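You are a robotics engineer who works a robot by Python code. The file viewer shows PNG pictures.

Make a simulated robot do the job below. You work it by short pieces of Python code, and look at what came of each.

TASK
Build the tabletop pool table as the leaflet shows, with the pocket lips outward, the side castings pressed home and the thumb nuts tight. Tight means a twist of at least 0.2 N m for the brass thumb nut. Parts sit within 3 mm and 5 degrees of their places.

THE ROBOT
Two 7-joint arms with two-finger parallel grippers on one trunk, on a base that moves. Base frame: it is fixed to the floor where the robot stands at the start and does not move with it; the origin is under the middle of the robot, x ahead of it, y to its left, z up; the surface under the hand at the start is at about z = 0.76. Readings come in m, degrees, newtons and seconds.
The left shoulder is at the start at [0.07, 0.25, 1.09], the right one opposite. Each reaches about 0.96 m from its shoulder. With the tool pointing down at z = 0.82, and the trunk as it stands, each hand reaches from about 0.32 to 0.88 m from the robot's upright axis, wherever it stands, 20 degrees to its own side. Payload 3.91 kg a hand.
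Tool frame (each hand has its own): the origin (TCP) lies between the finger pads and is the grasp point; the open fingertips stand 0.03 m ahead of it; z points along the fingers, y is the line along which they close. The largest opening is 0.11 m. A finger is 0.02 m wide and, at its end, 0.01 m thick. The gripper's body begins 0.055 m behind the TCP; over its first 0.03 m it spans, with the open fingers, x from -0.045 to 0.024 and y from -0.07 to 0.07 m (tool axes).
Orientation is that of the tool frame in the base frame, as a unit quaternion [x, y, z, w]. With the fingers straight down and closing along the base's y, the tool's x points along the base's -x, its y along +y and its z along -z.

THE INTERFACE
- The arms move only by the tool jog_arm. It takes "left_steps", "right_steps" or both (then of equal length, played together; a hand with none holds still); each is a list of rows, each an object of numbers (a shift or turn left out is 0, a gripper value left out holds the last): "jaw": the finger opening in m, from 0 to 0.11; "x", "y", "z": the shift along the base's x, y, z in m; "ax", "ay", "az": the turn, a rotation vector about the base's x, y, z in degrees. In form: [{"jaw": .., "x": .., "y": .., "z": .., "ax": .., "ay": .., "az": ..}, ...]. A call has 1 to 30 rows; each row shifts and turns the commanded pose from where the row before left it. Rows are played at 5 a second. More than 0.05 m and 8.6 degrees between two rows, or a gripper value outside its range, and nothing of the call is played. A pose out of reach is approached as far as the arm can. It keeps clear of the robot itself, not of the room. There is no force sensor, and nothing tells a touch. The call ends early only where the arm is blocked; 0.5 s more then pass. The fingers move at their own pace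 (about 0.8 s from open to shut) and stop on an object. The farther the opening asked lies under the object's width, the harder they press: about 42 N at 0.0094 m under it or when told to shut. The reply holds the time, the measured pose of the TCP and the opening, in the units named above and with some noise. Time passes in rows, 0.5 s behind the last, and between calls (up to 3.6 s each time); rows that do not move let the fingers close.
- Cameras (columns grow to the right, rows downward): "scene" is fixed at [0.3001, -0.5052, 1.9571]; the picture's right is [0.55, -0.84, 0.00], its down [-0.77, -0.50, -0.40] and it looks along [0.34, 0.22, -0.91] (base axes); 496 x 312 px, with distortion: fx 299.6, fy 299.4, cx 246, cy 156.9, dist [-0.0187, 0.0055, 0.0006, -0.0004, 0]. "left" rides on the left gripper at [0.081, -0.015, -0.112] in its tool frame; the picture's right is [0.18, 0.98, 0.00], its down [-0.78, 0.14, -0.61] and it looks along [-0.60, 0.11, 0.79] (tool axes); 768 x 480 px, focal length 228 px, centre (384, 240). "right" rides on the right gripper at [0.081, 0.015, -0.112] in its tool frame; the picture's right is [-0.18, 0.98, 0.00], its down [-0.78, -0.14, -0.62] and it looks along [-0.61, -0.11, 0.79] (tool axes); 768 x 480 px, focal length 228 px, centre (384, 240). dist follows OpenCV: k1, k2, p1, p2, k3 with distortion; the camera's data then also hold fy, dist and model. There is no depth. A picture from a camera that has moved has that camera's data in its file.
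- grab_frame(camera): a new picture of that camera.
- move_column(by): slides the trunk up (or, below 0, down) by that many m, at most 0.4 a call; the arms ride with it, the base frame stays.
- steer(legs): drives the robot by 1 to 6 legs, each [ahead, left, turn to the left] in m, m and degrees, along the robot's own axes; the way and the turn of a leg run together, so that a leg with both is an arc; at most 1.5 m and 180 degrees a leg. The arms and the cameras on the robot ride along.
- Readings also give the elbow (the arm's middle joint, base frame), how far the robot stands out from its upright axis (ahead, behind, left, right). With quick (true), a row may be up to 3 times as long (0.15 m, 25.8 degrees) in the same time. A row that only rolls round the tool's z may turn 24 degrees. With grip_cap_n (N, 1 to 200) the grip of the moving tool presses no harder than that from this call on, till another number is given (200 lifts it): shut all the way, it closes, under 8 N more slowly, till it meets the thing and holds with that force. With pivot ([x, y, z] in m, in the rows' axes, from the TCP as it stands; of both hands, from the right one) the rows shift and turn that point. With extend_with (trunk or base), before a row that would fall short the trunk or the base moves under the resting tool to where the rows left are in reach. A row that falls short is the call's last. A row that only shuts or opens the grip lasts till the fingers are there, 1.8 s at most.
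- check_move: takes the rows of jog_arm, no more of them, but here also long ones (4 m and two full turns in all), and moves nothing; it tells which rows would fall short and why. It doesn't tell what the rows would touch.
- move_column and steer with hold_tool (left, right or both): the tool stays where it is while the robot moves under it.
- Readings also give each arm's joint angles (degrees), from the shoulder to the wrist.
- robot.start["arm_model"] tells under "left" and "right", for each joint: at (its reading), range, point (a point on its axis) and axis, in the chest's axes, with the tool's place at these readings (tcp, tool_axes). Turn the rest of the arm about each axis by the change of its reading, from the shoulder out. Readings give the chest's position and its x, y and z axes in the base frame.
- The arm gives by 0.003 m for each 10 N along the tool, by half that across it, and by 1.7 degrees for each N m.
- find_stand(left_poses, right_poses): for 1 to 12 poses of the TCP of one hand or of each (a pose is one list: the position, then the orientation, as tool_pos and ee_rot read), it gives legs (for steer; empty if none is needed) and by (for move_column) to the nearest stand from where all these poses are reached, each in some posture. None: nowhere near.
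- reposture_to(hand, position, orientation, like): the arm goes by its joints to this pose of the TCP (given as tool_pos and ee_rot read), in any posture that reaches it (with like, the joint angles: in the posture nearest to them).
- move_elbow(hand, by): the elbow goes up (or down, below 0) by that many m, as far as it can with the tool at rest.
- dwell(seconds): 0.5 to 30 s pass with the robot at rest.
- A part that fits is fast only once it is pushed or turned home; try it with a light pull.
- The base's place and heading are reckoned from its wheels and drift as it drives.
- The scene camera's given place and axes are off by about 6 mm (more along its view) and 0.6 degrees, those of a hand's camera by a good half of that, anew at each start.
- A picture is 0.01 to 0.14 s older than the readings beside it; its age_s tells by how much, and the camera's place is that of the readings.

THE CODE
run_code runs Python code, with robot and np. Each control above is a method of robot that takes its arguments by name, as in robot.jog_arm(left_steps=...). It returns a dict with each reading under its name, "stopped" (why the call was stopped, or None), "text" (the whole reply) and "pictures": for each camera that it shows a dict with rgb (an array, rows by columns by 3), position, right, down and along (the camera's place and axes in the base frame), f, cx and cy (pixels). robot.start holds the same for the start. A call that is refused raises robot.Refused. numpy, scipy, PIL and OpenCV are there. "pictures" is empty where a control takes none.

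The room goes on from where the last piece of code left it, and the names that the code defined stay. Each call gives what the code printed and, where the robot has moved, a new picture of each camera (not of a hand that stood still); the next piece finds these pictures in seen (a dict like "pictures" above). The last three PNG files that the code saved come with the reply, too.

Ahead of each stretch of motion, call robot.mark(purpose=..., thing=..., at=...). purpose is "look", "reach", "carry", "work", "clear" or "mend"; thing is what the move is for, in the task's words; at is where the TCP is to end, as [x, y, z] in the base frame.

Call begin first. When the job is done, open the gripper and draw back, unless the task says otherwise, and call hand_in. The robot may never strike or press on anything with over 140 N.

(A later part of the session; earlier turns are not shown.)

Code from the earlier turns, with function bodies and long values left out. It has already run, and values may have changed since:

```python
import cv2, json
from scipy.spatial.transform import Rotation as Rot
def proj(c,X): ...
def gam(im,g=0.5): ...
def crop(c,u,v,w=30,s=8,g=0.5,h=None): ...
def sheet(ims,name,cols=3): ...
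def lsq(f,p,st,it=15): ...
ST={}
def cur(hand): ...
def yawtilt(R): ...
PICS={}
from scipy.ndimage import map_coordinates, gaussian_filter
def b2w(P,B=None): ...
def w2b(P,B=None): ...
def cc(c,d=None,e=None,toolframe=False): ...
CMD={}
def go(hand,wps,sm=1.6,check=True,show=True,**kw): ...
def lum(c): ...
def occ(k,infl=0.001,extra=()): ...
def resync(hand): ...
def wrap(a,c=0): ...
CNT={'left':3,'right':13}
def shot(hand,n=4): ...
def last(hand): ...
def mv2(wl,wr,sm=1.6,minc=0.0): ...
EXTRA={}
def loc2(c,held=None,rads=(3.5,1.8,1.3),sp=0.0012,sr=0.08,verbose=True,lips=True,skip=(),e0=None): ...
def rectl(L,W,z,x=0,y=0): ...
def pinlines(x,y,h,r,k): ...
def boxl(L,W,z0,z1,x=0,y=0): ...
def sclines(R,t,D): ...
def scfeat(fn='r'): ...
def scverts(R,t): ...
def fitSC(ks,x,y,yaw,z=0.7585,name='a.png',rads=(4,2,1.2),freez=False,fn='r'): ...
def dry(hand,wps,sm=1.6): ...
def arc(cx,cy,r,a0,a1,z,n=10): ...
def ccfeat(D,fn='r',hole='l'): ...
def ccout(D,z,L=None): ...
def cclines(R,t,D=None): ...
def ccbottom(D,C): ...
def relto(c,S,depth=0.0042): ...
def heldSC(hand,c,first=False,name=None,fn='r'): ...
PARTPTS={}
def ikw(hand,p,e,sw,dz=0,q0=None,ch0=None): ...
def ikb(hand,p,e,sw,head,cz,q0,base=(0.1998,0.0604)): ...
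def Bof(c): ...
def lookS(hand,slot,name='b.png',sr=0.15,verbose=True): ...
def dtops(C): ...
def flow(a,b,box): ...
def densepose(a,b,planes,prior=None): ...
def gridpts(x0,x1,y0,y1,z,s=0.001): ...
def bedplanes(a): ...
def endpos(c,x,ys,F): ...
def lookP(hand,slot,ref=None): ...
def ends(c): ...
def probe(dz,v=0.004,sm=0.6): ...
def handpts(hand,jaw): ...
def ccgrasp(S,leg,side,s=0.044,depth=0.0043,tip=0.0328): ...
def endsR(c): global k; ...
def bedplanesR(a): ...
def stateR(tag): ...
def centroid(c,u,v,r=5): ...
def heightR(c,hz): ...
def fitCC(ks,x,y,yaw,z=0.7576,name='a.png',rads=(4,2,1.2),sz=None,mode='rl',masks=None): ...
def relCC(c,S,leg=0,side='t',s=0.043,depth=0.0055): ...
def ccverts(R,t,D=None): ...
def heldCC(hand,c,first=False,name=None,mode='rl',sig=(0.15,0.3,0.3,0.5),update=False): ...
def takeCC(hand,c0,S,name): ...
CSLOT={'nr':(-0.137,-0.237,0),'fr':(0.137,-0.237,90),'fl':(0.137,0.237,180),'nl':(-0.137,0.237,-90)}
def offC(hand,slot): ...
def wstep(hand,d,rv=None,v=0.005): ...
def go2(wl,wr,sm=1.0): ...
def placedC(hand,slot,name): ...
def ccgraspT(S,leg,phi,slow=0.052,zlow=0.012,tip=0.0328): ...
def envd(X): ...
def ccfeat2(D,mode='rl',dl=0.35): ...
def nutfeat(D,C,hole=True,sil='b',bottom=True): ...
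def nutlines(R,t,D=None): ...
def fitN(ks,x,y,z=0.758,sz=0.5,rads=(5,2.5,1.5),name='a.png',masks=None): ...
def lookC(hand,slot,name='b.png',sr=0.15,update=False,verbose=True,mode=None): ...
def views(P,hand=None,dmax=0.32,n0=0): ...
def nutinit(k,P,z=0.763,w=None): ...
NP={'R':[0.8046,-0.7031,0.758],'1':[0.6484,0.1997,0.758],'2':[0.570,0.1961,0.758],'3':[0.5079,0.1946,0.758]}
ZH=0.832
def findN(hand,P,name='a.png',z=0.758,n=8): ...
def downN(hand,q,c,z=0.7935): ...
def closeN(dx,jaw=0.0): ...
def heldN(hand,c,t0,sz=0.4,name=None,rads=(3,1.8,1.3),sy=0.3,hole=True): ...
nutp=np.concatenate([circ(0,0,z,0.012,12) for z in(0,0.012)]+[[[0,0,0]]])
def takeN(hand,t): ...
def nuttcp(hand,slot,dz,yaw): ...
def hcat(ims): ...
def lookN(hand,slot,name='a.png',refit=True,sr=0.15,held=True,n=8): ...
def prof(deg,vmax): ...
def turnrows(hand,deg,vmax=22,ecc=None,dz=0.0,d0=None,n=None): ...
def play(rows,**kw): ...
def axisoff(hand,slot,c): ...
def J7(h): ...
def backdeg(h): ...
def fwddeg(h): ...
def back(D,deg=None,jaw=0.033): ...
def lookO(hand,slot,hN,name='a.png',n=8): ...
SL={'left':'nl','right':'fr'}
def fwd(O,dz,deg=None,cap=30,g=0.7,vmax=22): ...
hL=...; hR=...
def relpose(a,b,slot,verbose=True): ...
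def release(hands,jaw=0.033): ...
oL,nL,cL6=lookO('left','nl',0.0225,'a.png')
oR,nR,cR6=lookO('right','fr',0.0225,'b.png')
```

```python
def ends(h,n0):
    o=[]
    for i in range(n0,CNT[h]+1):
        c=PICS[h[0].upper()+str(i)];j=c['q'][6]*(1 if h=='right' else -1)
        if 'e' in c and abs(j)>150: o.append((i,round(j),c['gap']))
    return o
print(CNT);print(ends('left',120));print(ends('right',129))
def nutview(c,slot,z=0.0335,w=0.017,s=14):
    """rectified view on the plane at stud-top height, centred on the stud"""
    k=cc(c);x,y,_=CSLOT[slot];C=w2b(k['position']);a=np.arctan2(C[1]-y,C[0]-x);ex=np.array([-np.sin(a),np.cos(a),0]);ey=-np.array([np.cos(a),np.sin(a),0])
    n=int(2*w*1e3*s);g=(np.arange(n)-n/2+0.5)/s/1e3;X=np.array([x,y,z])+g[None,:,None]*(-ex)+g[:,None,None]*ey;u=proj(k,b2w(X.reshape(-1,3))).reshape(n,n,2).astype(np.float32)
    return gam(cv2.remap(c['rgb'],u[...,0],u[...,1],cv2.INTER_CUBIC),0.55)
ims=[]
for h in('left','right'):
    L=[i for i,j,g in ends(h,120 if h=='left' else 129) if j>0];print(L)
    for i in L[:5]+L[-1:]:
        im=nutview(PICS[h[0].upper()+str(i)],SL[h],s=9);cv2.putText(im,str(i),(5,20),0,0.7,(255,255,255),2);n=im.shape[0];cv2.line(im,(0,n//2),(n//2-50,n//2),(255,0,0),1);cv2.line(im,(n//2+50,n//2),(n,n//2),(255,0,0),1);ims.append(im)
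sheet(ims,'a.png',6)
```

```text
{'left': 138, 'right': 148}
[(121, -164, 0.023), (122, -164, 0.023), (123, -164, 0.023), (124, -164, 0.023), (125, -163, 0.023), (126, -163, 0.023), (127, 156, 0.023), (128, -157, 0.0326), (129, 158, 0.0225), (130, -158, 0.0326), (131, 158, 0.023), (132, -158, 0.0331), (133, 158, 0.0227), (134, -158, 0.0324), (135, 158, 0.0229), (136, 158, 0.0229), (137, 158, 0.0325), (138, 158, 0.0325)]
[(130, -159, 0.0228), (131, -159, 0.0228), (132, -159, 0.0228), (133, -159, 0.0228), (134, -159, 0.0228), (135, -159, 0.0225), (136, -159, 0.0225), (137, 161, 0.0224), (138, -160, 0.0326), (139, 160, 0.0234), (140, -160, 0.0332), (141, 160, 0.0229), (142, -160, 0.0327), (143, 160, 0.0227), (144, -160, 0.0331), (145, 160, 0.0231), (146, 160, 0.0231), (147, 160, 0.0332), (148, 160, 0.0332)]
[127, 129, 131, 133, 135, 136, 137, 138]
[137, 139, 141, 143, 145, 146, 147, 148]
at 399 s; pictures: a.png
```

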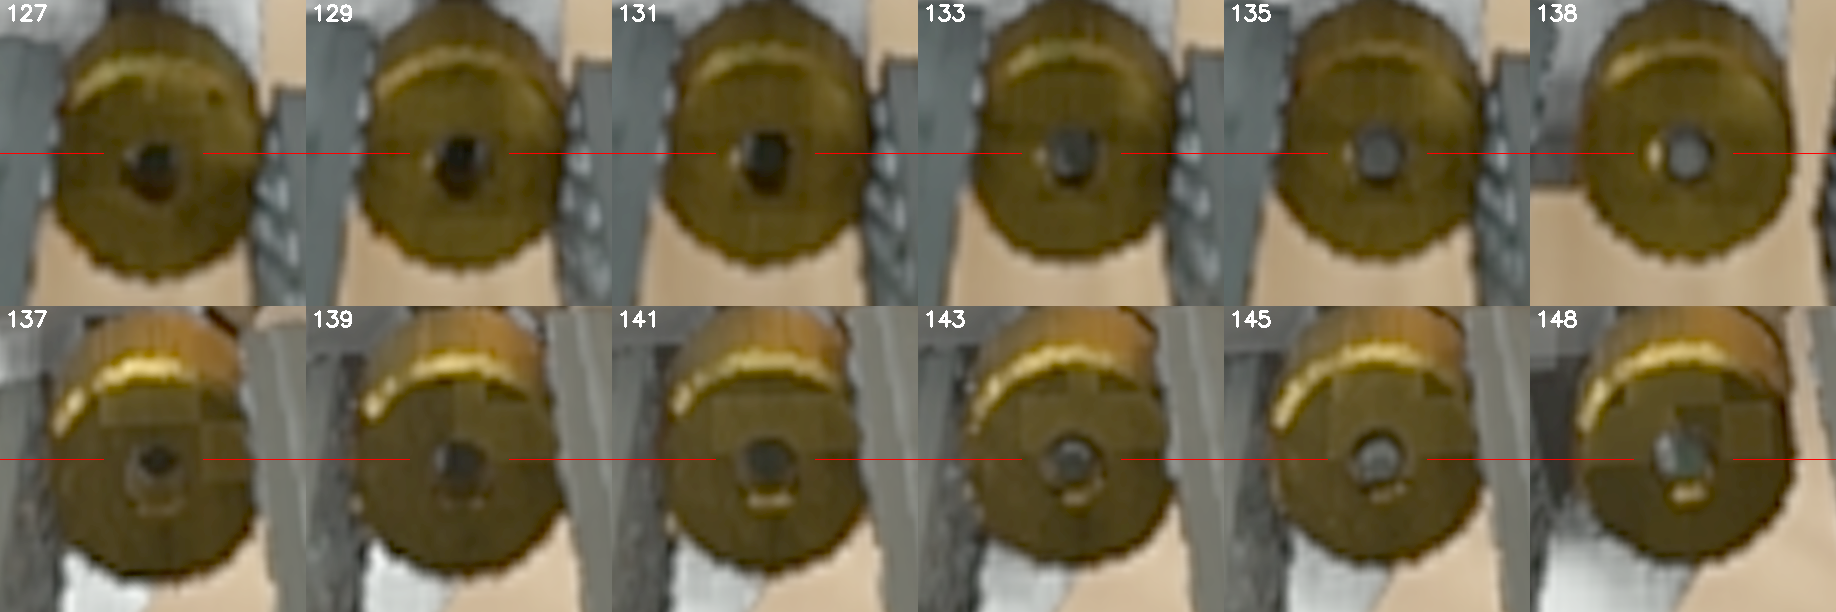

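```python
def rimprof(c,slot,z,a1=-62,a2=62,step=1.0,feat='b'):
    k=cc(c);x,y,_=CSLOT[slot];C=w2b(k['position']);a0=np.arctan2(y-C[1],x-C[0]);A=a0+np.radians(np.arange(a1,a2+.1,step));r=np.arange(0.0100,0.0150,0.00005)
    X=np.stack([x+np.cos(A)[:,None]*r,y+np.sin(A)[:,None]*r,np.full((len(A),len(r)),z)],-1);u=proj(k,b2w(X.reshape(-1,3)))
    I=map_coordinates(c['rgb'][...,2].astype(float)**0.7,[u[:,1],u[:,0]],order=3).reshape(len(A),len(r))
    lo=I[:,:14].mean(1,keepdims=True);hi=I[:,-14:].mean(1,keepdims=True);rr=r[-1]-np.clip((I-lo)/np.maximum(hi-lo,1),-0.2,1.2).mean(1)*(r[-1]-r[0])
    return np.degrees(A),rr*1e3,(hi-lo)[:,0]
import matplotlib
```

```text
Traceback (most recent call last):
  File "code237", line 7, in <module>
    import matplotlib
ModuleNotFoundError: No module named 'matplotlib'
at 399 s; pictures: none, as the robot has not moved
```

```python
def spec(A,r,Ns):
    t=(A-A.mean())/60;r=r-np.polyval(np.polyfit(t,r,4),t);w=np.hanning(len(A)+10)[5:-5]
    return np.array([(r*w*np.exp(-1j*np.radians(A)*N)).sum()/w.sum()*2 for N in Ns]),r
Ns=np.arange(12,61);im=np.full((1000,1400,3),255,np.uint8)
for j,i in enumerate([127,129,131,133,135,136,137,138]):
    A,r,con=rimprof(PICS['L%d'%i],'nl',0.0337+[0.0028,0.0015,0.0008,0,0,0,0,0][j],-55,55);S,rd=spec(A,r,Ns);b=np.argsort(-abs(S))[:4];print(i,r.mean().round(2),[(int(Ns[q]),round(abs(S[q]),3)) for q in b],con.min().round(1))
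    cv2.polylines(im,[np.c_[(A-A[0])*6+10,60+j*120-rd*150].astype(np.int32)],False,(0,0,0),1);cv2.polylines(im,[np.c_[720+(Ns-12)*13,110+j*120-abs(S)*600].astype(np.int32)],False,(200,0,0),1)
k=cc(PICS['R116']);q=np.array([0.8046,-0.7031,0.769])
sheet([im],'a.png',1);sheet([crop(PICS['R51'],197,127,36,12,0.6),crop(PICS['L5'],605,147,36,12,0.6)],'b.png',2)
```

```text
127 12.22 [(25, np.float64(0.243)), (24, np.float64(0.24)), (23, np.float64(0.224)), (26, np.float64(0.218))] 7.5
129 12.02 [(24, np.float64(0.201)), (25, np.float64(0.195)), (23, np.float64(0.188)), (26, np.float64(0.173))] 6.9
131 11.99 [(23, np.float64(0.202)), (22, np.float64(0.19)), (24, np.float64(0.19)), (21, np.float64(0.165))] 6.9
133 12.18 [(25, np.float64(0.18)), (26, np.float64(0.174)), (24, np.float64(0.153)), (27, np.float64(0.138))] 5.3
135 11.97 [(23, np.float64(0.223)), (24, np.float64(0.208)), (22, np.float64(0.203)), (25, np.float64(0.162))] 5.9
136 11.99 [(23, np.float64(0.226)), (24, np.float64(0.211)), (22, np.float64(0.205)), (25, np.float64(0.167))] 5.8
137 11.97 [(23, np.float64(0.261)), (24, np.float64(0.258)), (22, np.float64(0.238)), (25, np.float64(0.229))] 16.7
138 11.97 [(23, np.float64(0.273)), (24, np.float64(0.272)), (22, np.float64(0.249)), (25, np.float64(0.244))] 16.3
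at 399 s; pictures: a.png, b.png
```

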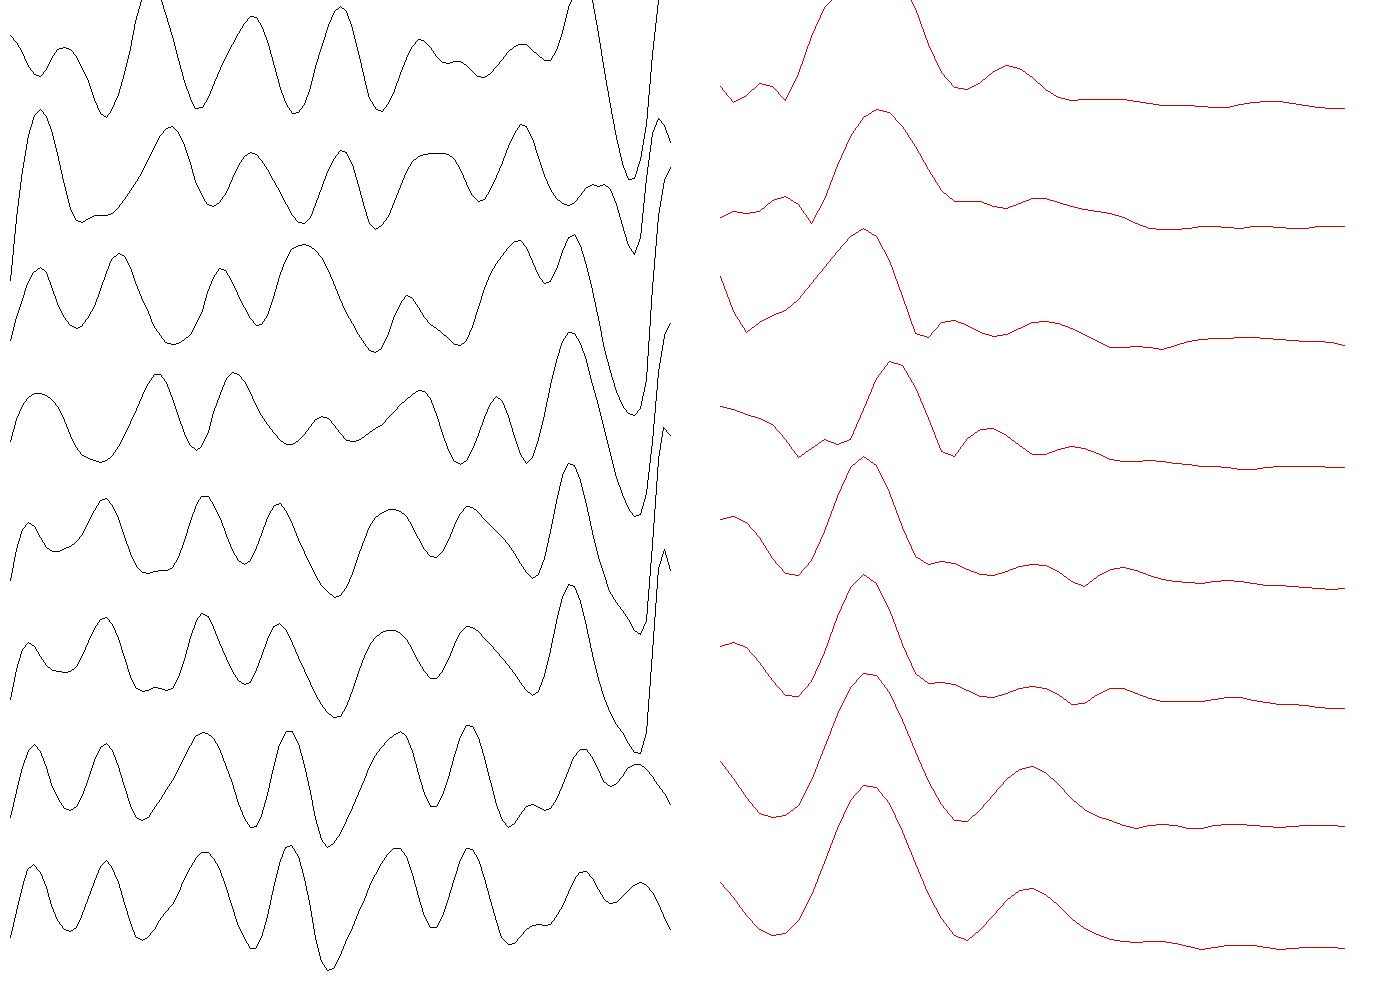

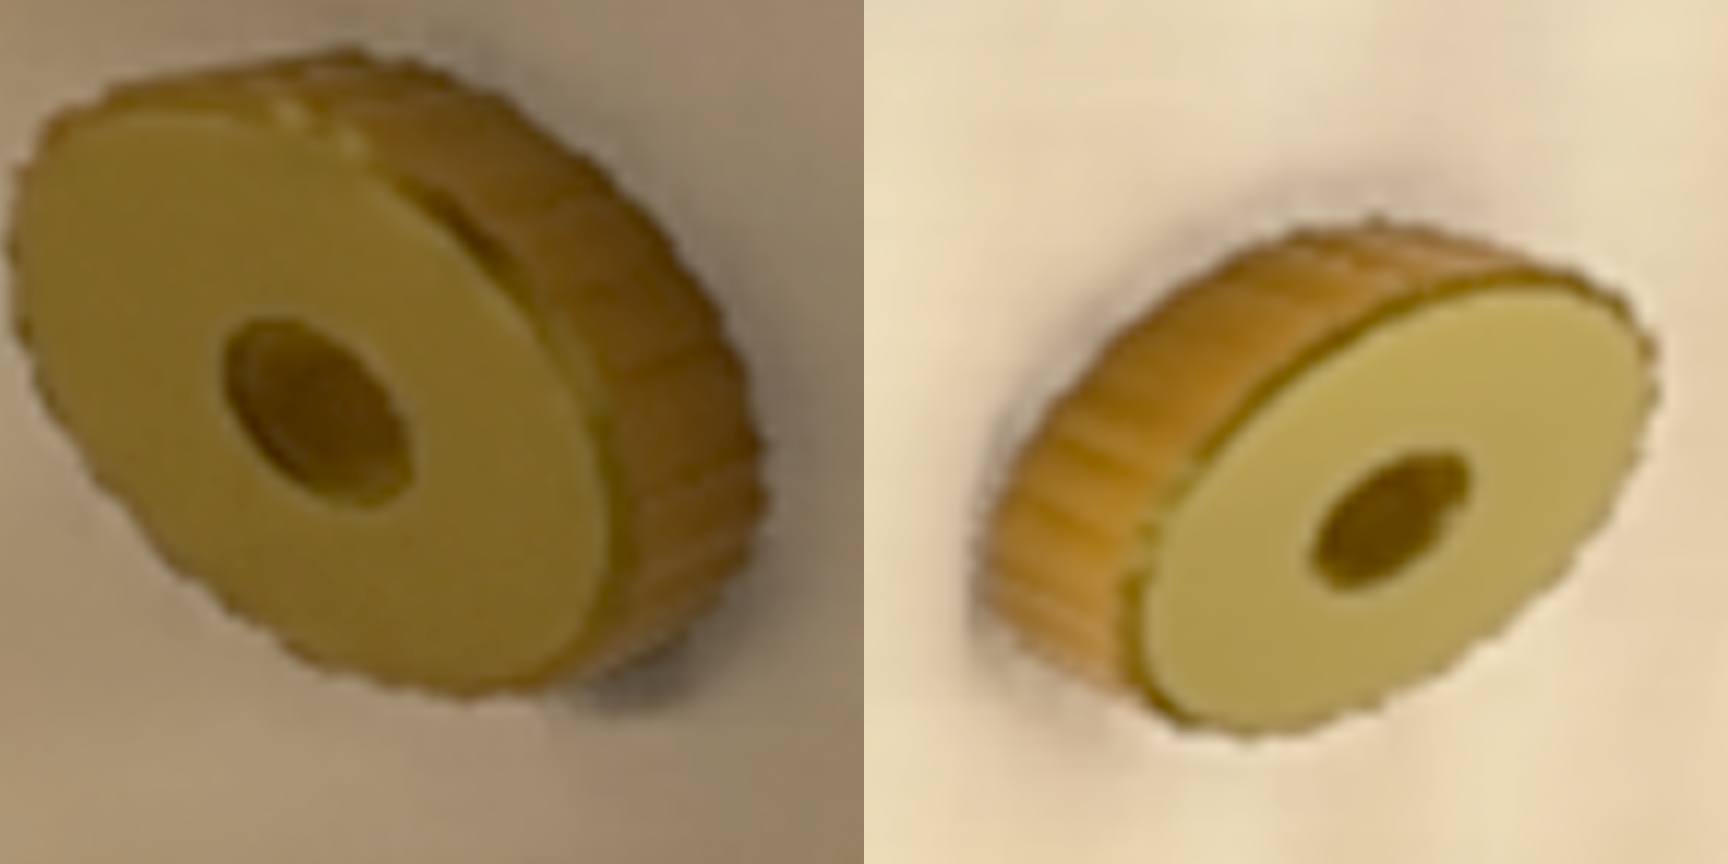

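```python
def phase(c,slot,ztop,a=52):
    A,r,con=rimprof(c,slot,ztop-0.0008,-a,a);t=(A-A.mean())/60;w=np.sqrt(np.clip(con/10,0,1))*np.sqrt(np.hanning(len(A)+30)[15:-15]);th=np.radians(A)*24
    M=np.c_[np.cos(th),np.sin(th),np.vander(t,5)];s=np.linalg.lstsq(M*w[:,None],r*w,rcond=None)[0];res=np.sqrt((((M@s-r)*w)**2).sum()/(w**2).sum())
    ph=np.degrees(np.arctan2(s[1],s[0]))/24%15;yaw=yawtilt(cc(c)['tp'][1])[0]
    return ph,(ph-yaw)%15,np.hypot(s[0],s[1]),res,s[-1]
for h,I,Z in(('left',range(125,139),[27,27,25.5,25.5,24.4,24.4,23.6,23.6,22.9,22.9,22.7,22.7,22.7,22.7]),('right',range(135,149),[27,27,25.5,25.5,24.7,24.7,24,24,23.1,23.1,22.7,22.7,22.7,22.7])):
    for i,z in zip(I,Z):
        c=PICS[h[0].upper()+str(i)];print(h,i,'J7 %.0f gap %.4f'%(c['q'][6],c['gap']),'world %.1f hand %.1f amp %.2f res %.2f r %.2f'%phase(c,SL[h],(z+11.6)/1e3))
```

```text
left 125 J7 163 gap 0.0230 world 6.6 hand 9.9 amp 0.18 res 0.33 r 11.85
left 126 J7 163 gap 0.0230 world 6.4 hand 9.7 amp 0.19 res 0.32 r 11.94
left 127 J7 -156 gap 0.0230 world 0.4 hand 10.0 amp 0.23 res 0.16 r 12.49
left 128 J7 157 gap 0.0326 world 2.7 hand 11.6 amp 0.15 res 0.34 r 11.78
left 129 J7 -158 gap 0.0225 world 14.1 hand 10.7 amp 0.19 res 0.12 r 12.08
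left 130 J7 158 gap 0.0326 world 12.3 hand 5.9 amp 0.13 res 0.28 r 12.18
left 131 J7 -158 gap 0.0230 world 9.5 hand 6.5 amp 0.20 res 0.19 r 12.20
left 132 J7 158 gap 0.0331 world 11.8 hand 5.0 amp 0.11 res 0.39 r 11.78
left 133 J7 -158 gap 0.0227 world 11.7 hand 8.2 amp 0.16 res 0.15 r 12.20
left 134 J7 158 gap 0.0324 world 12.5 hand 5.6 amp 0.28 res 0.29 r 11.91
left 135 J7 -158 gap 0.0229 world 8.2 hand 4.0 amp 0.22 res 0.13 r 12.32
left 136 J7 -158 gap 0.0229 world 8.1 hand 3.9 amp 0.22 res 0.12 r 12.33
left 137 J7 -158 gap 0.0325 world 8.0 hand 3.9 amp 0.26 res 0.14 r 12.25
left 138 J7 -158 gap 0.0325 world 8.0 hand 4.0 amp 0.28 res 0.14 r 12.24
right 135 J7 -159 gap 0.0225 world 6.1 hand 4.1 amp 0.12 res 0.16 r 12.04
right 136 J7 -159 gap 0.0225 world 5.7 hand 3.7 amp 0.11 res 0.15 r 12.03
right 137 J7 161 gap 0.0224 world 14.1 hand 1.8 amp 0.09 res 0.23 r 11.80
right 138 J7 -160 gap 0.0326 world 15.0 hand 11.6 amp 0.13 res 0.10 r 12.33
right 139 J7 160 gap 0.0234 world 9.1 hand 10.5 amp 0.19 res 0.15 r 11.90
right 140 J7 -160 gap 0.0332 world 8.1 hand 4.5 amp 0.07 res 0.14 r 12.28
right 141 J7 160 gap 0.0229 world 6.9 hand 9.0 amp 0.17 res 0.20 r 12.16
right 142 J7 -160 gap 0.0327 world 6.4 hand 2.7 amp 0.10 res 0.12 r 12.04
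right 143 J7 160 gap 0.0227 world 0.0 hand 1.9 amp 0.16 res 0.21 r 11.94
right 144 J7 -160 gap 0.0331 world 0.1 hand 11.8 amp 0.12 res 0.15 r 12.03
right 145 J7 160 gap 0.0231 world 8.8 hand 10.2 amp 0.24 res 0.18 r 12.19
right 146 J7 160 gap 0.0231 world 8.8 hand 10.2 amp 0.24 res 0.18 r 12.20
right 147 J7 160 gap 0.0332 world 8.3 hand 9.8 amp 0.21 res 0.24 r 12.05
right 148 J7 160 gap 0.0332 world 8.2 hand 9.8 amp 0.22 res 0.24 r 12.04
at 399 s; pictures: none, as the robot has not moved
```

```python
def back2(D,deg=322.5,jaw=0.033,level=True,opened=False):
    rows={}
    for h,d0 in D.items():
        dg=deg[h] if isinstance(deg,dict) else deg;rw=turnrows(h,dg,23,d0=d0)
        if level:
            p,R=cc(last(h))['tp'] if 'e' in last(h) else cur(h);z=R.apply([0,0,1]);cr=np.degrees(np.cross(z,[0,0,-1]))*0.8;ax=-z
            tot=sum(r['az'] for r in rw);done=0;o=R.apply([0,0,0.03])
            for r in rw:
                f=r['az']/tot;a=dg*f;axn=Rot.from_rotvec(np.radians(cr*(done+f/2))).apply(ax);v=a*axn+cr*f;done+=f
                r.update(ax=float(v[0]),ay=float(v[1]),az=float(v[2]));s=-np.cross(np.radians(cr*f),o)
                r['x']=float(r.get('x',0)+s[0]);r['y']=float(r.get('y',0)+s[1])
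        rows[h]=([] if opened else [{'jaw':jaw}])+rw
    return play(rows)
def ph(h,c,hn): o=phase(c,SL[h],hn+0.0116);print('   ',h,'knurl world %.1f hand %.1f amp %.2f res %.2f r %.2f'%o);return o
back2({'left':[-oL[0]*.7,-oL[1]*.7,0.056-oL[2]],'right':[-oR[0]*.7,-oR[1]*.7,0.056-oR[2]]},deg={'left':320,'right':321},opened=True)
oL,nL,cL5=lookO('left','nl',0.0226,None);oR,nR,cR5=lookO('right','fr',0.0226,None);ph('left',cL5,0.0226);ph('right',cR5,0.0226)
fwd({'left':oL,'right':oR},{'left':float(np.clip(0.0553-oL[2],-0.001,0.0)),'right':float(np.clip(0.0553-oR[2],-0.001,0.0))},g=0.5,deg={'left':-322.5,'right':-322.5})
oL,nL,cL6=lookO('left','nl',0.022,'a.png');oR,nR,cR6=lookO('right','fr',0.022,'b.png');ph('left',cL6,0.022);ph('right',cR6,0.022)
```

```text
left [0.4648 0.0298 0.8821] [39.01 -0.43  0.15] gap 0.0327 q [74.3, 4.5, -90.1, 130.8, 77.3, -98.9, 159.7]
right [ 0.7276 -0.4513  0.8824] [-175.53    0.12    0.11] gap 0.0332 q [53.2, 83.9, -57.7, 103.2, 85.3, -86.7, -161.4]
loc 156 [0.   0.   0.06] [-0.44 -0.71  1.42] sd [0.14 0.13 0.35] mad 0.15 
left axis-stud, tcp height [ 0.01 -0.88 55.49] nut [-0.05  0.04 22.91] (0.34, 49) e [39.07 -0.43  0.16] J7 159.7
loc 278 [0.12 0.04 0.1 ] [1.08 0.29 1.87] sd [0.22 0.29 0.37] mad 0.21 
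right axis-stud, tcp height [ 0.69 -0.4  56.25] nut [-0.01 -0.1  22.61] (0.35, 46) e [-175.43    0.15   -0.01] J7 -161.4
    left knurl world 8.8 hand 14.7 amp 0.24 res 0.31 r 12.34
    right knurl world 8.2 hand 3.7 amp 0.04 res 0.10 r 12.09
left [0.4636 0.0317 0.8814] [75.87 -0.15  0.55] gap 0.023 q [92.3, 2.9, -100.9, 130.9, 85.0, -80.1, -160.7]
right [ 0.7271 -0.4514  0.882 ] [-137.91    0.11   -0.04] gap 0.023 q [54.0, 84.0, -58.5, 103.2, 85.5, -86.7, 161.0]
left turned -322.5 yaw deficit -0.65
right turned -322.5 yaw deficit 0.12
loc 195 [0.04 0.1  0.21] [ 0.76 -2.09  1.8 ] sd [0.09 0.13 0.26] mad 0.20 
left axis-stud, tcp height [-0.06 -0.19 55.17] nut [-0.01  0.   22.31] (0.21, 38) e [76.08 -0.14  0.66] J7 -160.7
loc 255 [ 0.14 -0.05  0.13] [1.43 0.98 1.82] sd [0.12 0.13 0.25] mad 0.26 
right axis-stud, tcp height [ 0.27  0.1  55.79] nut [ 0.02 -0.02 22.63] (0.11, 28) e [-137.78   -0.02   -0.11] J7 161.0
    left knurl world 4.9 hand 3.9 amp 0.16 res 0.18 r 12.63
    right knurl world 7.3 hand 10.1 amp 0.15 res 0.15 r 12.57
at 407 s; pictures: scene, right, left, a.png, b.png
```

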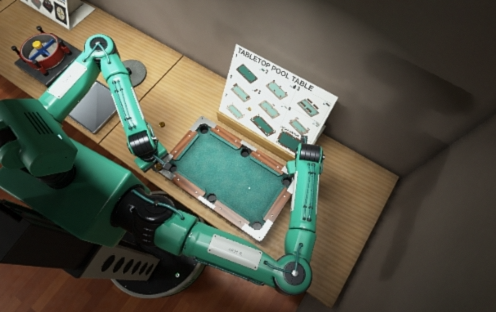

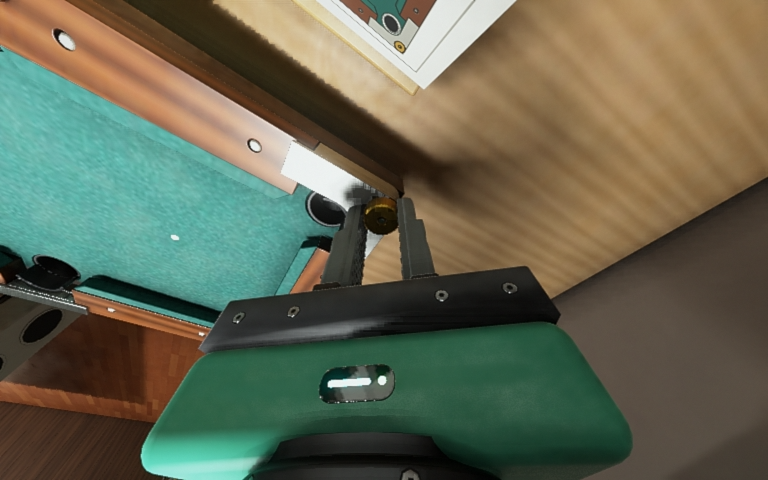

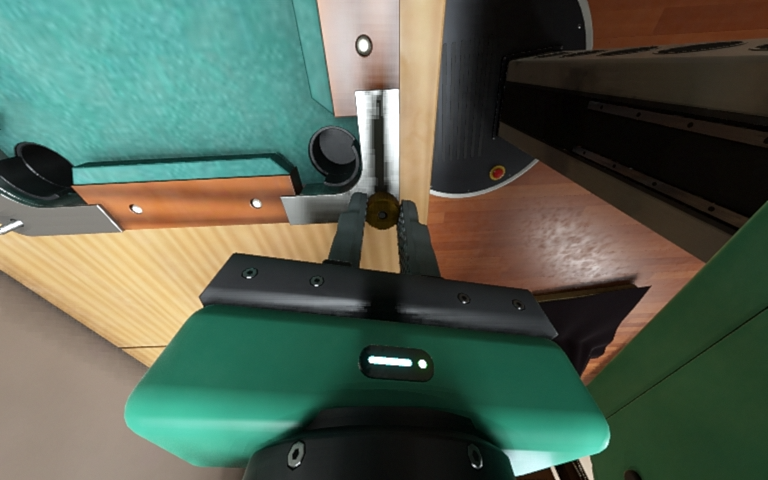

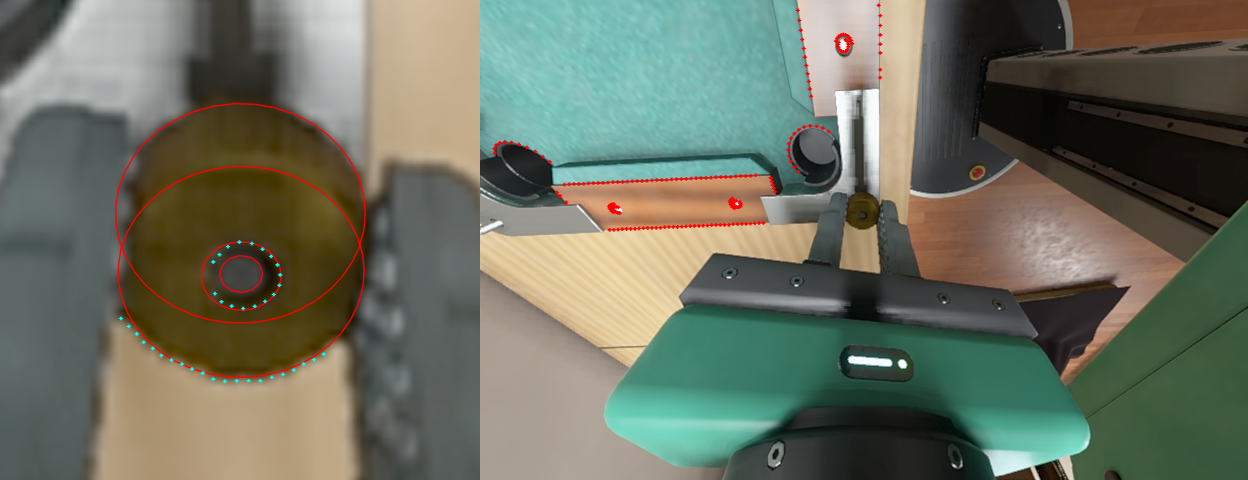

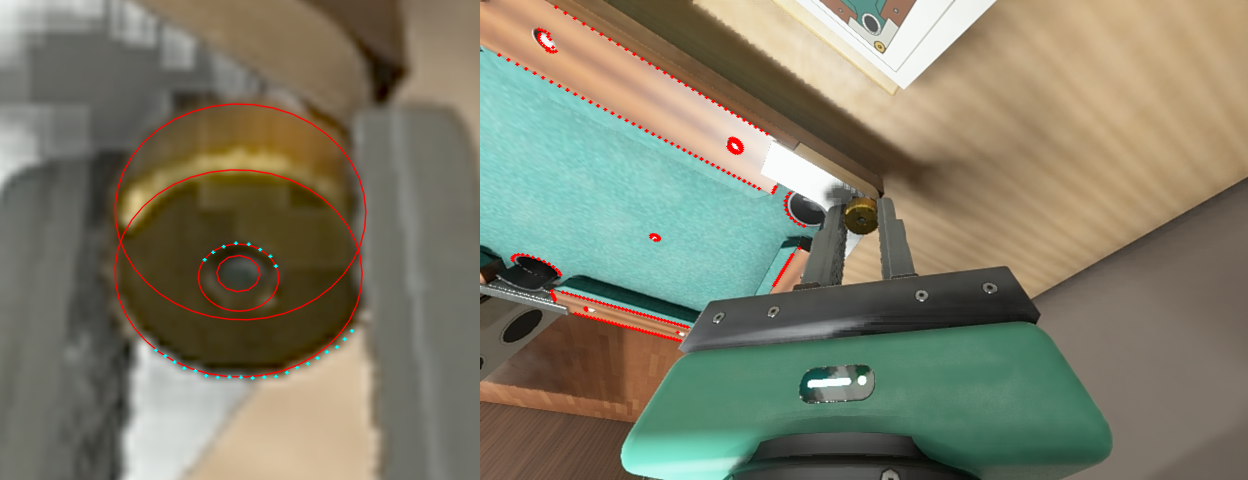

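```python
A={h:shot(h,12) for h in SL}
for h in SL: loc2(A[h],sr=0.15,verbose=False)
play({h:[{'jaw':0.0},{'x':0.0}]+turnrows(h,-7,4) for h in SL},grip_cap_n=200)
B={h:shot(h,12) for h in SL}
for h in SL: loc2(B[h],sr=0.15,verbose=False);relpose(A[h],B[h],SL[h]);ph(h,A[h],0.0225);ph(h,B[h],0.0225)
print(ST['time_s'])
```

```text
left [0.4658 0.0324 0.8821] [69.96 -0.23  0.86] gap 0.0226 q [92.4, 3.0, -100.9, 130.9, 85.2, -79.9, -166.8]
right [ 0.7275 -0.4512  0.882 ] [-144.72   -0.1    -0.33] gap 0.0226 q [53.8, 84.0, -58.2, 103.1, 85.7, -86.6, 167.7]
rel rot [ 0.004  0.174 -5.91 ] shift [0.42 1.06 0.03] n 7398 cost 4.14 | loc [-0.06  0.32 -5.91  0.37  1.    0.65]
    left knurl world 5.1 hand 4.0 amp 0.16 res 0.17 r 12.21
    left knurl world 8.1 hand 12.9 amp 0.13 res 0.23 r 12.55
rel rot [ 0.119 -0.022 -6.685] shift [0.57 0.02 0.5 ] n 13891 cost 3.58 | loc [ 0.27  0.07 -6.75  0.12  0.   -0.53]
    right knurl world 7.9 hand 10.6 amp 0.16 res 0.17 r 12.09
    right knurl world 5.8 hand 0.4 amp 0.21 res 0.22 r 11.91
408.5
at 409 s; pictures: scene, right, left
```

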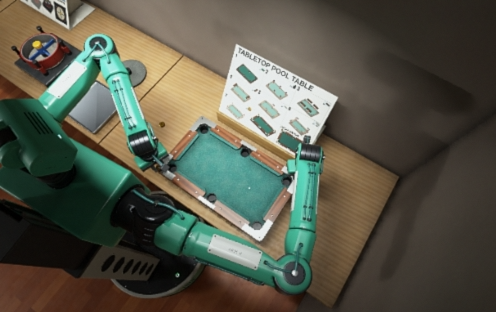

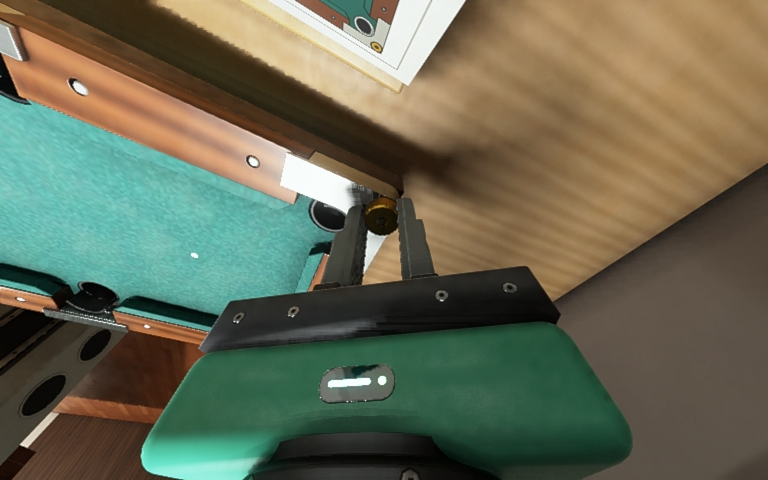

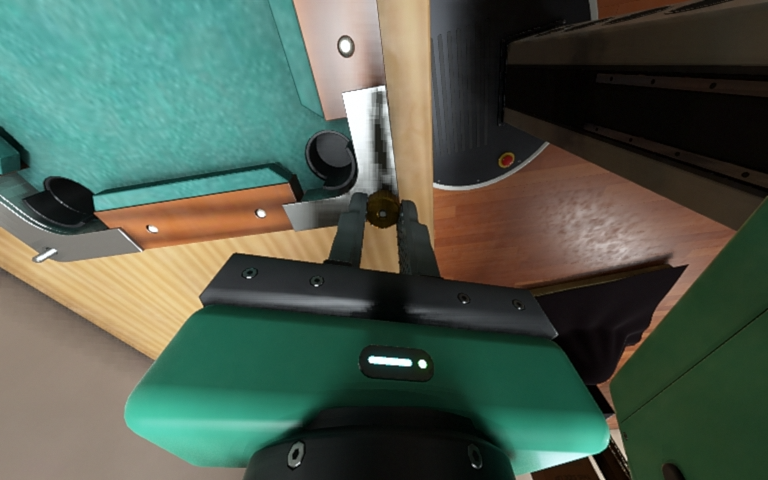

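```python
tq=release(['left','right'])
for h in SL: ph(h,last(h),0.0225)
oL,nL,cL6=lookO('left','nl',0.0225,'a.png');oR,nR,cR6=lookO('right','fr',0.0225,'b.png')
```

```text
left [0.4662 0.0303 0.884 ] [69.38 -0.15  0.38] gap 0.0334 q [92.6, 3.0, -100.9, 131.0, 85.0, -80.0, -167.3]
right [ 0.7273 -0.4513  0.8818] [-145.2     0.15   -0.29] gap 0.0325 q [53.7, 84.0, -58.2, 103.0, 85.7, -86.6, 168.1]
left J7 -166.8 -167.3 rel rot [-0.061 -0.429 -0.698] shift [ 0.99 -0.19  1.09] n 8297 cost 1.34 | loc [-0.1  -0.46 -0.67  0.93 -0.2   0.93]
   twist ~ 0.41 N m
right J7 167.7 168.1 rel rot [ 0.05   0.077 -0.645] shift [ 0.09 -0.77 -0.82] n 13152 cost 0.40 | loc [-0.12  0.15 -0.61  0.1  -0.53 -0.68]
   twist ~ 0.38 N m
    left knurl world 7.4 hand 12.9 amp 0.17 res 0.16 r 12.31
    right knurl world 5.4 hand 0.6 amp 0.22 res 0.26 r 12.01
loc 195 [-0.03  0.1   0.11] [-0.55  0.1   0.77] sd [0.09 0.12 0.26] mad 0.14 
left axis-stud, tcp height [ 1.31  0.56 56.74] nut [-0.12  0.02 22.68] (0.26, 42) e [69.5  -0.22  0.47] J7 -167.3
loc 255 [ 0.11 -0.05  0.07] [1.52 0.33 0.91] sd [0.17 0.17 0.33] mad 0.34 
right axis-stud, tcp height [ 0.52 -0.32 54.68] nut [ 0.02 -0.04 22.53] (0.18, 40) e [-145.13    0.04   -0.35] J7 168.1
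at 409 s; pictures: scene, right, left, a.png, b.png
```

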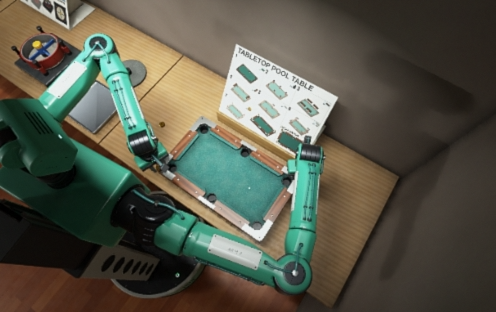

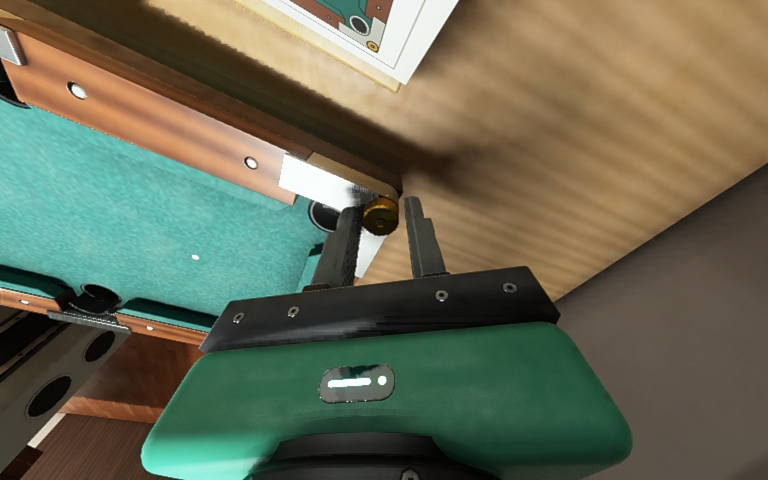

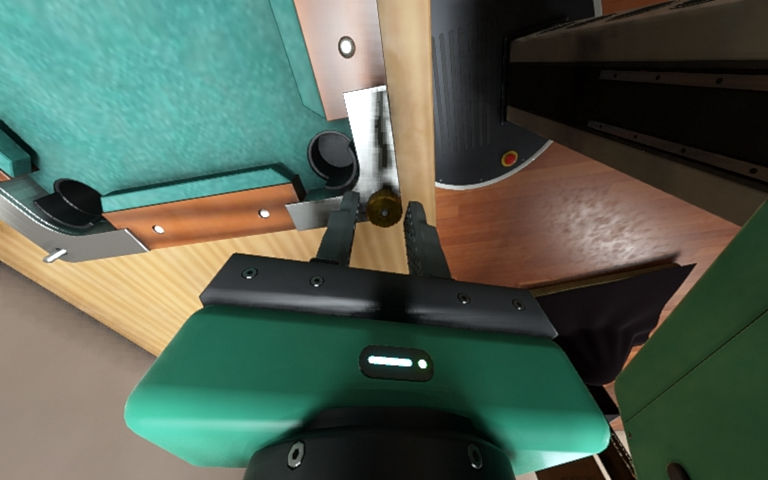

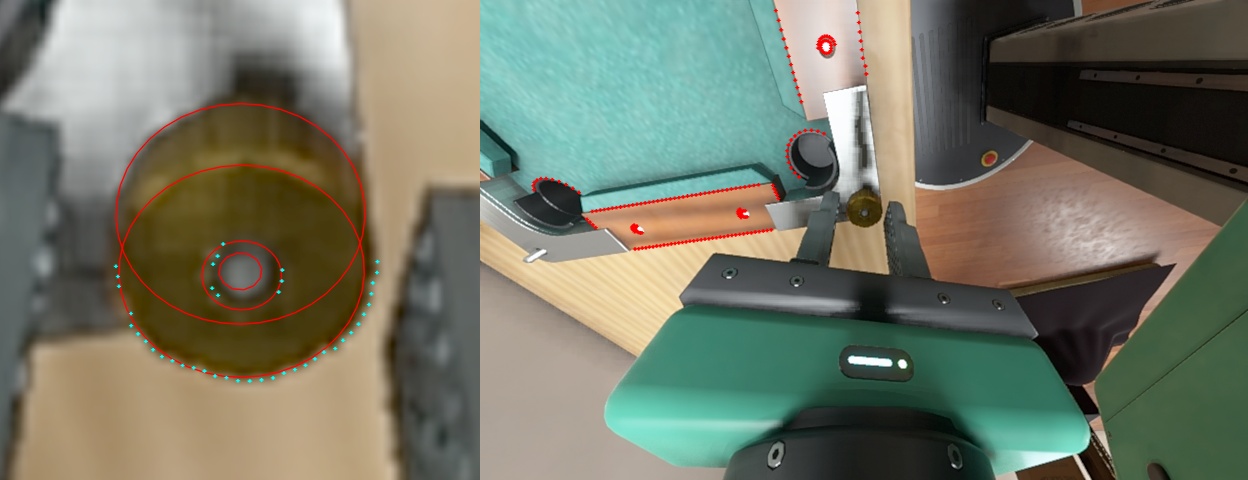

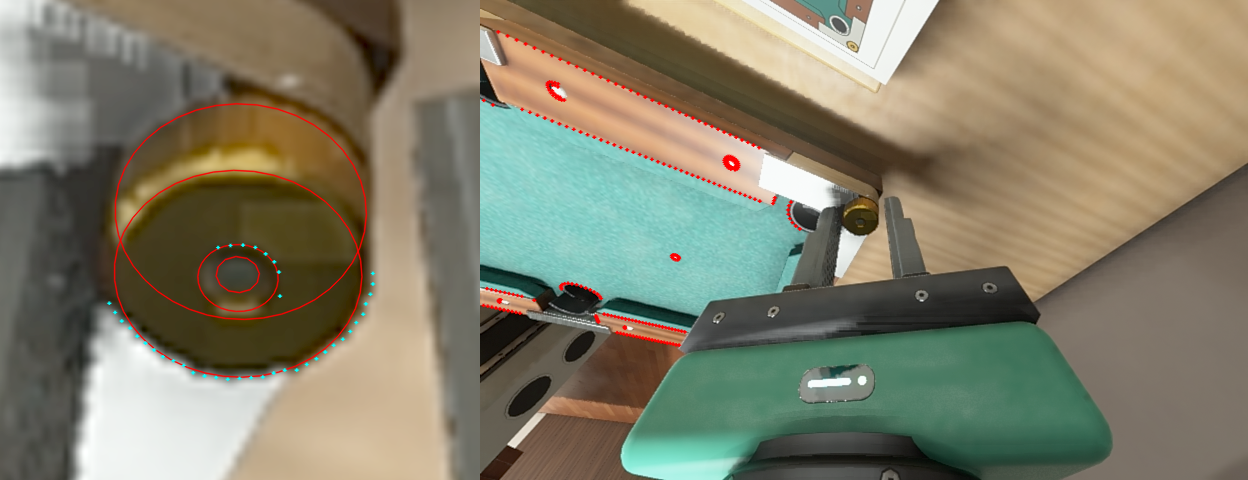

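```python
PARTPTS['left']=None;PARTPTS['right']=None
for s in('nl','fr'): EXTRA['nut'+s]=dict(verts=[nutp*[1.04,1.04,1.08]+[CSLOT[s][0],CSLOT[s][1],0.021]])
_envd2=envd
def envd(X):
    o=_envd2(X);Q=w2b(X);L=[np.maximum(np.hypot(Q[:,0]-CSLOT[s][0],Q[:,1]-CSLOT[s][1])-0.0125,Q[:,2]-0.034) for s in CSLOT if 'nut'+s in EXTRA]
    o['nut']=np.minimum.reduce(L);return o
resync('left');resync('right');print(CMD['left'],CMD['right'])
yl=wrap(-90,CMD['left'][3]+200);yr=wrap(-10,CMD['right'][3]+135);print(yl,yr)
wl=[dict(d=[0,0,0.028],v=0.015),dict(p=[0.525,0.125,0.925],e=[yl-80,0,0],jaw=0.045,w=14),dict(p=[0.570,0.195,0.875],e=[yl-5,0,0],w=14),dict(p=[0.570,0.1955,ZH],e=[yl,0,0],v=0.022)]
wr=[dict(d=[0,0,0.028],v=0.015),dict(p=[0.66,-0.30,0.96],e=[yr,0,0],jaw=0.045,w=12,v=0.02)]
a=dry('left',wl);b=dry('right',wr)
```

```text
[   0.4662    0.0303    0.884  -290.62     -0.15      0.38      0.033 ] [   0.7273   -0.4513    0.8818 -145.2       0.15     -0.29      0.033 ]
-90.0 -10.0
clear: {'tip-stud': (10.9, 0), 'tip-cast': (1.8, 0), 'tip-nut': (2.5, 0), 'finger-stud': (17.9, 0), 'finger-nut': (13.8, 0)} of 21
20 every row is in reach
clear: {'tip-stud': (12.1, 0), 'tip-cast': (-0.2, 0), 'tip-nut': (3.4, 0), 'finger-stud': (17.1, 0), 'finger-nut': (11.7, 0)} of 16
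15 every row is in reach
at 409 s; pictures: scene
```

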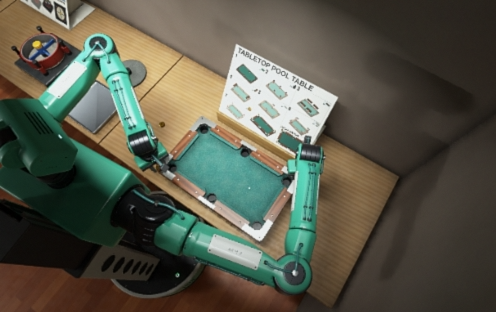

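```python
robot.mark(purpose='reach',thing='brass thumb nut',at=[0.570,0.1955,0.7935])
try:
    mv2(wl,wr,minc=-0.001)
    qL,cL=findN('left',NP['2'],'a.png')
except robot.Refused as e: print('refused',e)
```

```text
clear: {'tip-stud': (10.9, 0), 'tip-cast': (1.8, 0), 'tip-nut': (2.5, 0), 'finger-stud': (17.9, 0), 'finger-nut': (13.8, 0)} of 21
clear: {'tip-stud': (12.1, 0), 'tip-cast': (-0.2, 0), 'tip-nut': (3.4, 0), 'finger-stud': (17.1, 0), 'finger-nut': (11.7, 0)} of 16
refused row 4 steps farther than a row can; nothing moved
at 409 s; pictures: scene
```

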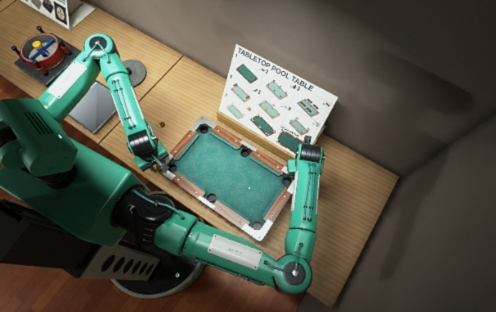

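```python
for w in wl+wr:
    if 'w' in w: w['w']=8.3
mv2(wl,wr,minc=-0.001)
qL,cL=findN('left',NP['2'],'a.png')
```

```text
clear: {'tip-stud': (10.9, 0), 'tip-cast': (1.8, 0), 'tip-nut': (2.5, 0), 'finger-stud': (17.9, 0), 'finger-nut': (13.8, 0)} of 30
clear: {'tip-stud': (12.1, 0), 'tip-cast': (-0.2, 0), 'tip-nut': (3.4, 0), 'finger-stud': (17.1, 0), 'finger-nut': (11.7, 0)} of 21
left [0.5693 0.1962 0.8289] [-90.    -0.16   0.  ] gap 0.0445 | meas-cmd mm [-0.7  0.7 -3.1] deg [ 0.16  0.   -0.  ] | elb [0.5637, 0.5577, 1.1025] q [87.4, 35.5, -106.9, 131.7, 75.8, -78.0, 3.4] t 415.4
right [ 0.66   -0.2978  0.959 ] [-9.87 -0.03  0.34] gap 0.0447 | meas-cmd mm [ 0.   2.2 -1. ] deg [ 0.34 -0.03  0.13] | elb [0.4075, -0.5644, 1.0977] q [64.7, 79.6, -57.5, 126.4, 90.9, -98.4, 60.2] t 415.4
nut [570.26 195.28 758.66] (0.38, 78)
nut in tool [-1.12  0.96 70.24] moved [ 0.3 -0.8  0.7]
at 415 s; pictures: scene, right, left, a.png
```

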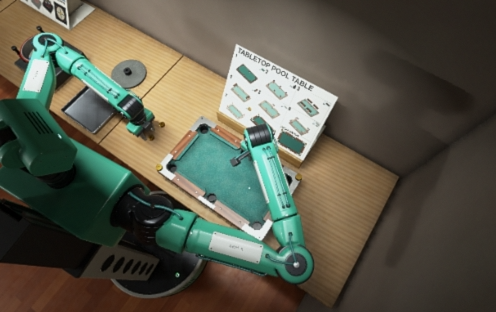

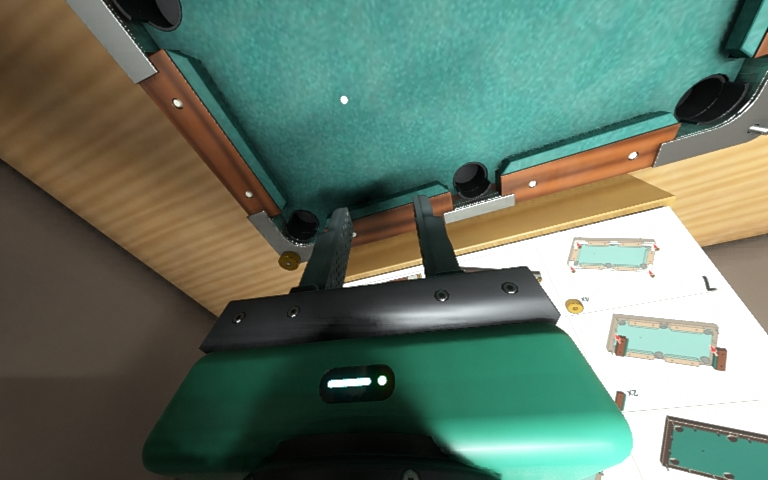

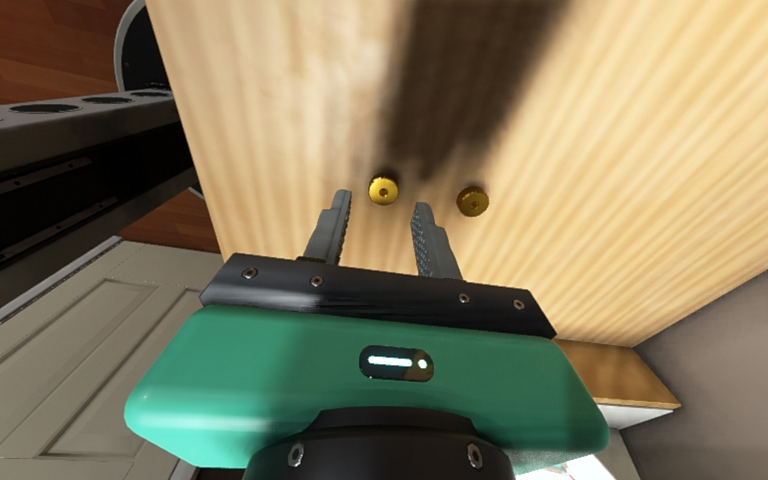

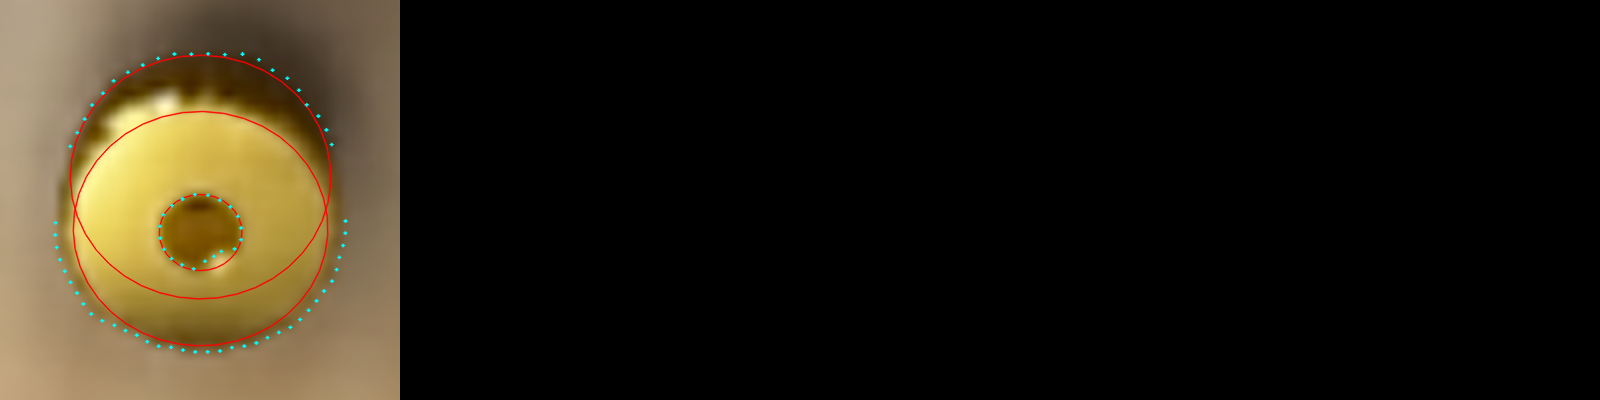

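```python
wl=downN('left',qL,cL,z=0.7938);go('left',wl,sm=1.0,check=False)
qL2,cL2=findN('left',qL,'a.png')
```

```text
left [0.5695 0.1941 0.7944] [-90.    -0.16  -0.16] gap 0.0387 | meas-cmd mm [-0.8 -1.2  2.2] deg [0.   0.16 0.  ] | elb [0.5684, 0.5538, 1.0792] q [83.7, 34.6, -109.1, 129.3, 71.2, -76.3, 3.2] t 416.8
nut [569.27 195.24 758.39] (0.3, 61)
nut in tool [ 1.04 -0.13 36.02] moved [-1.  -0.  -0.3]
at 417 s; pictures: scene, left, a.png
```

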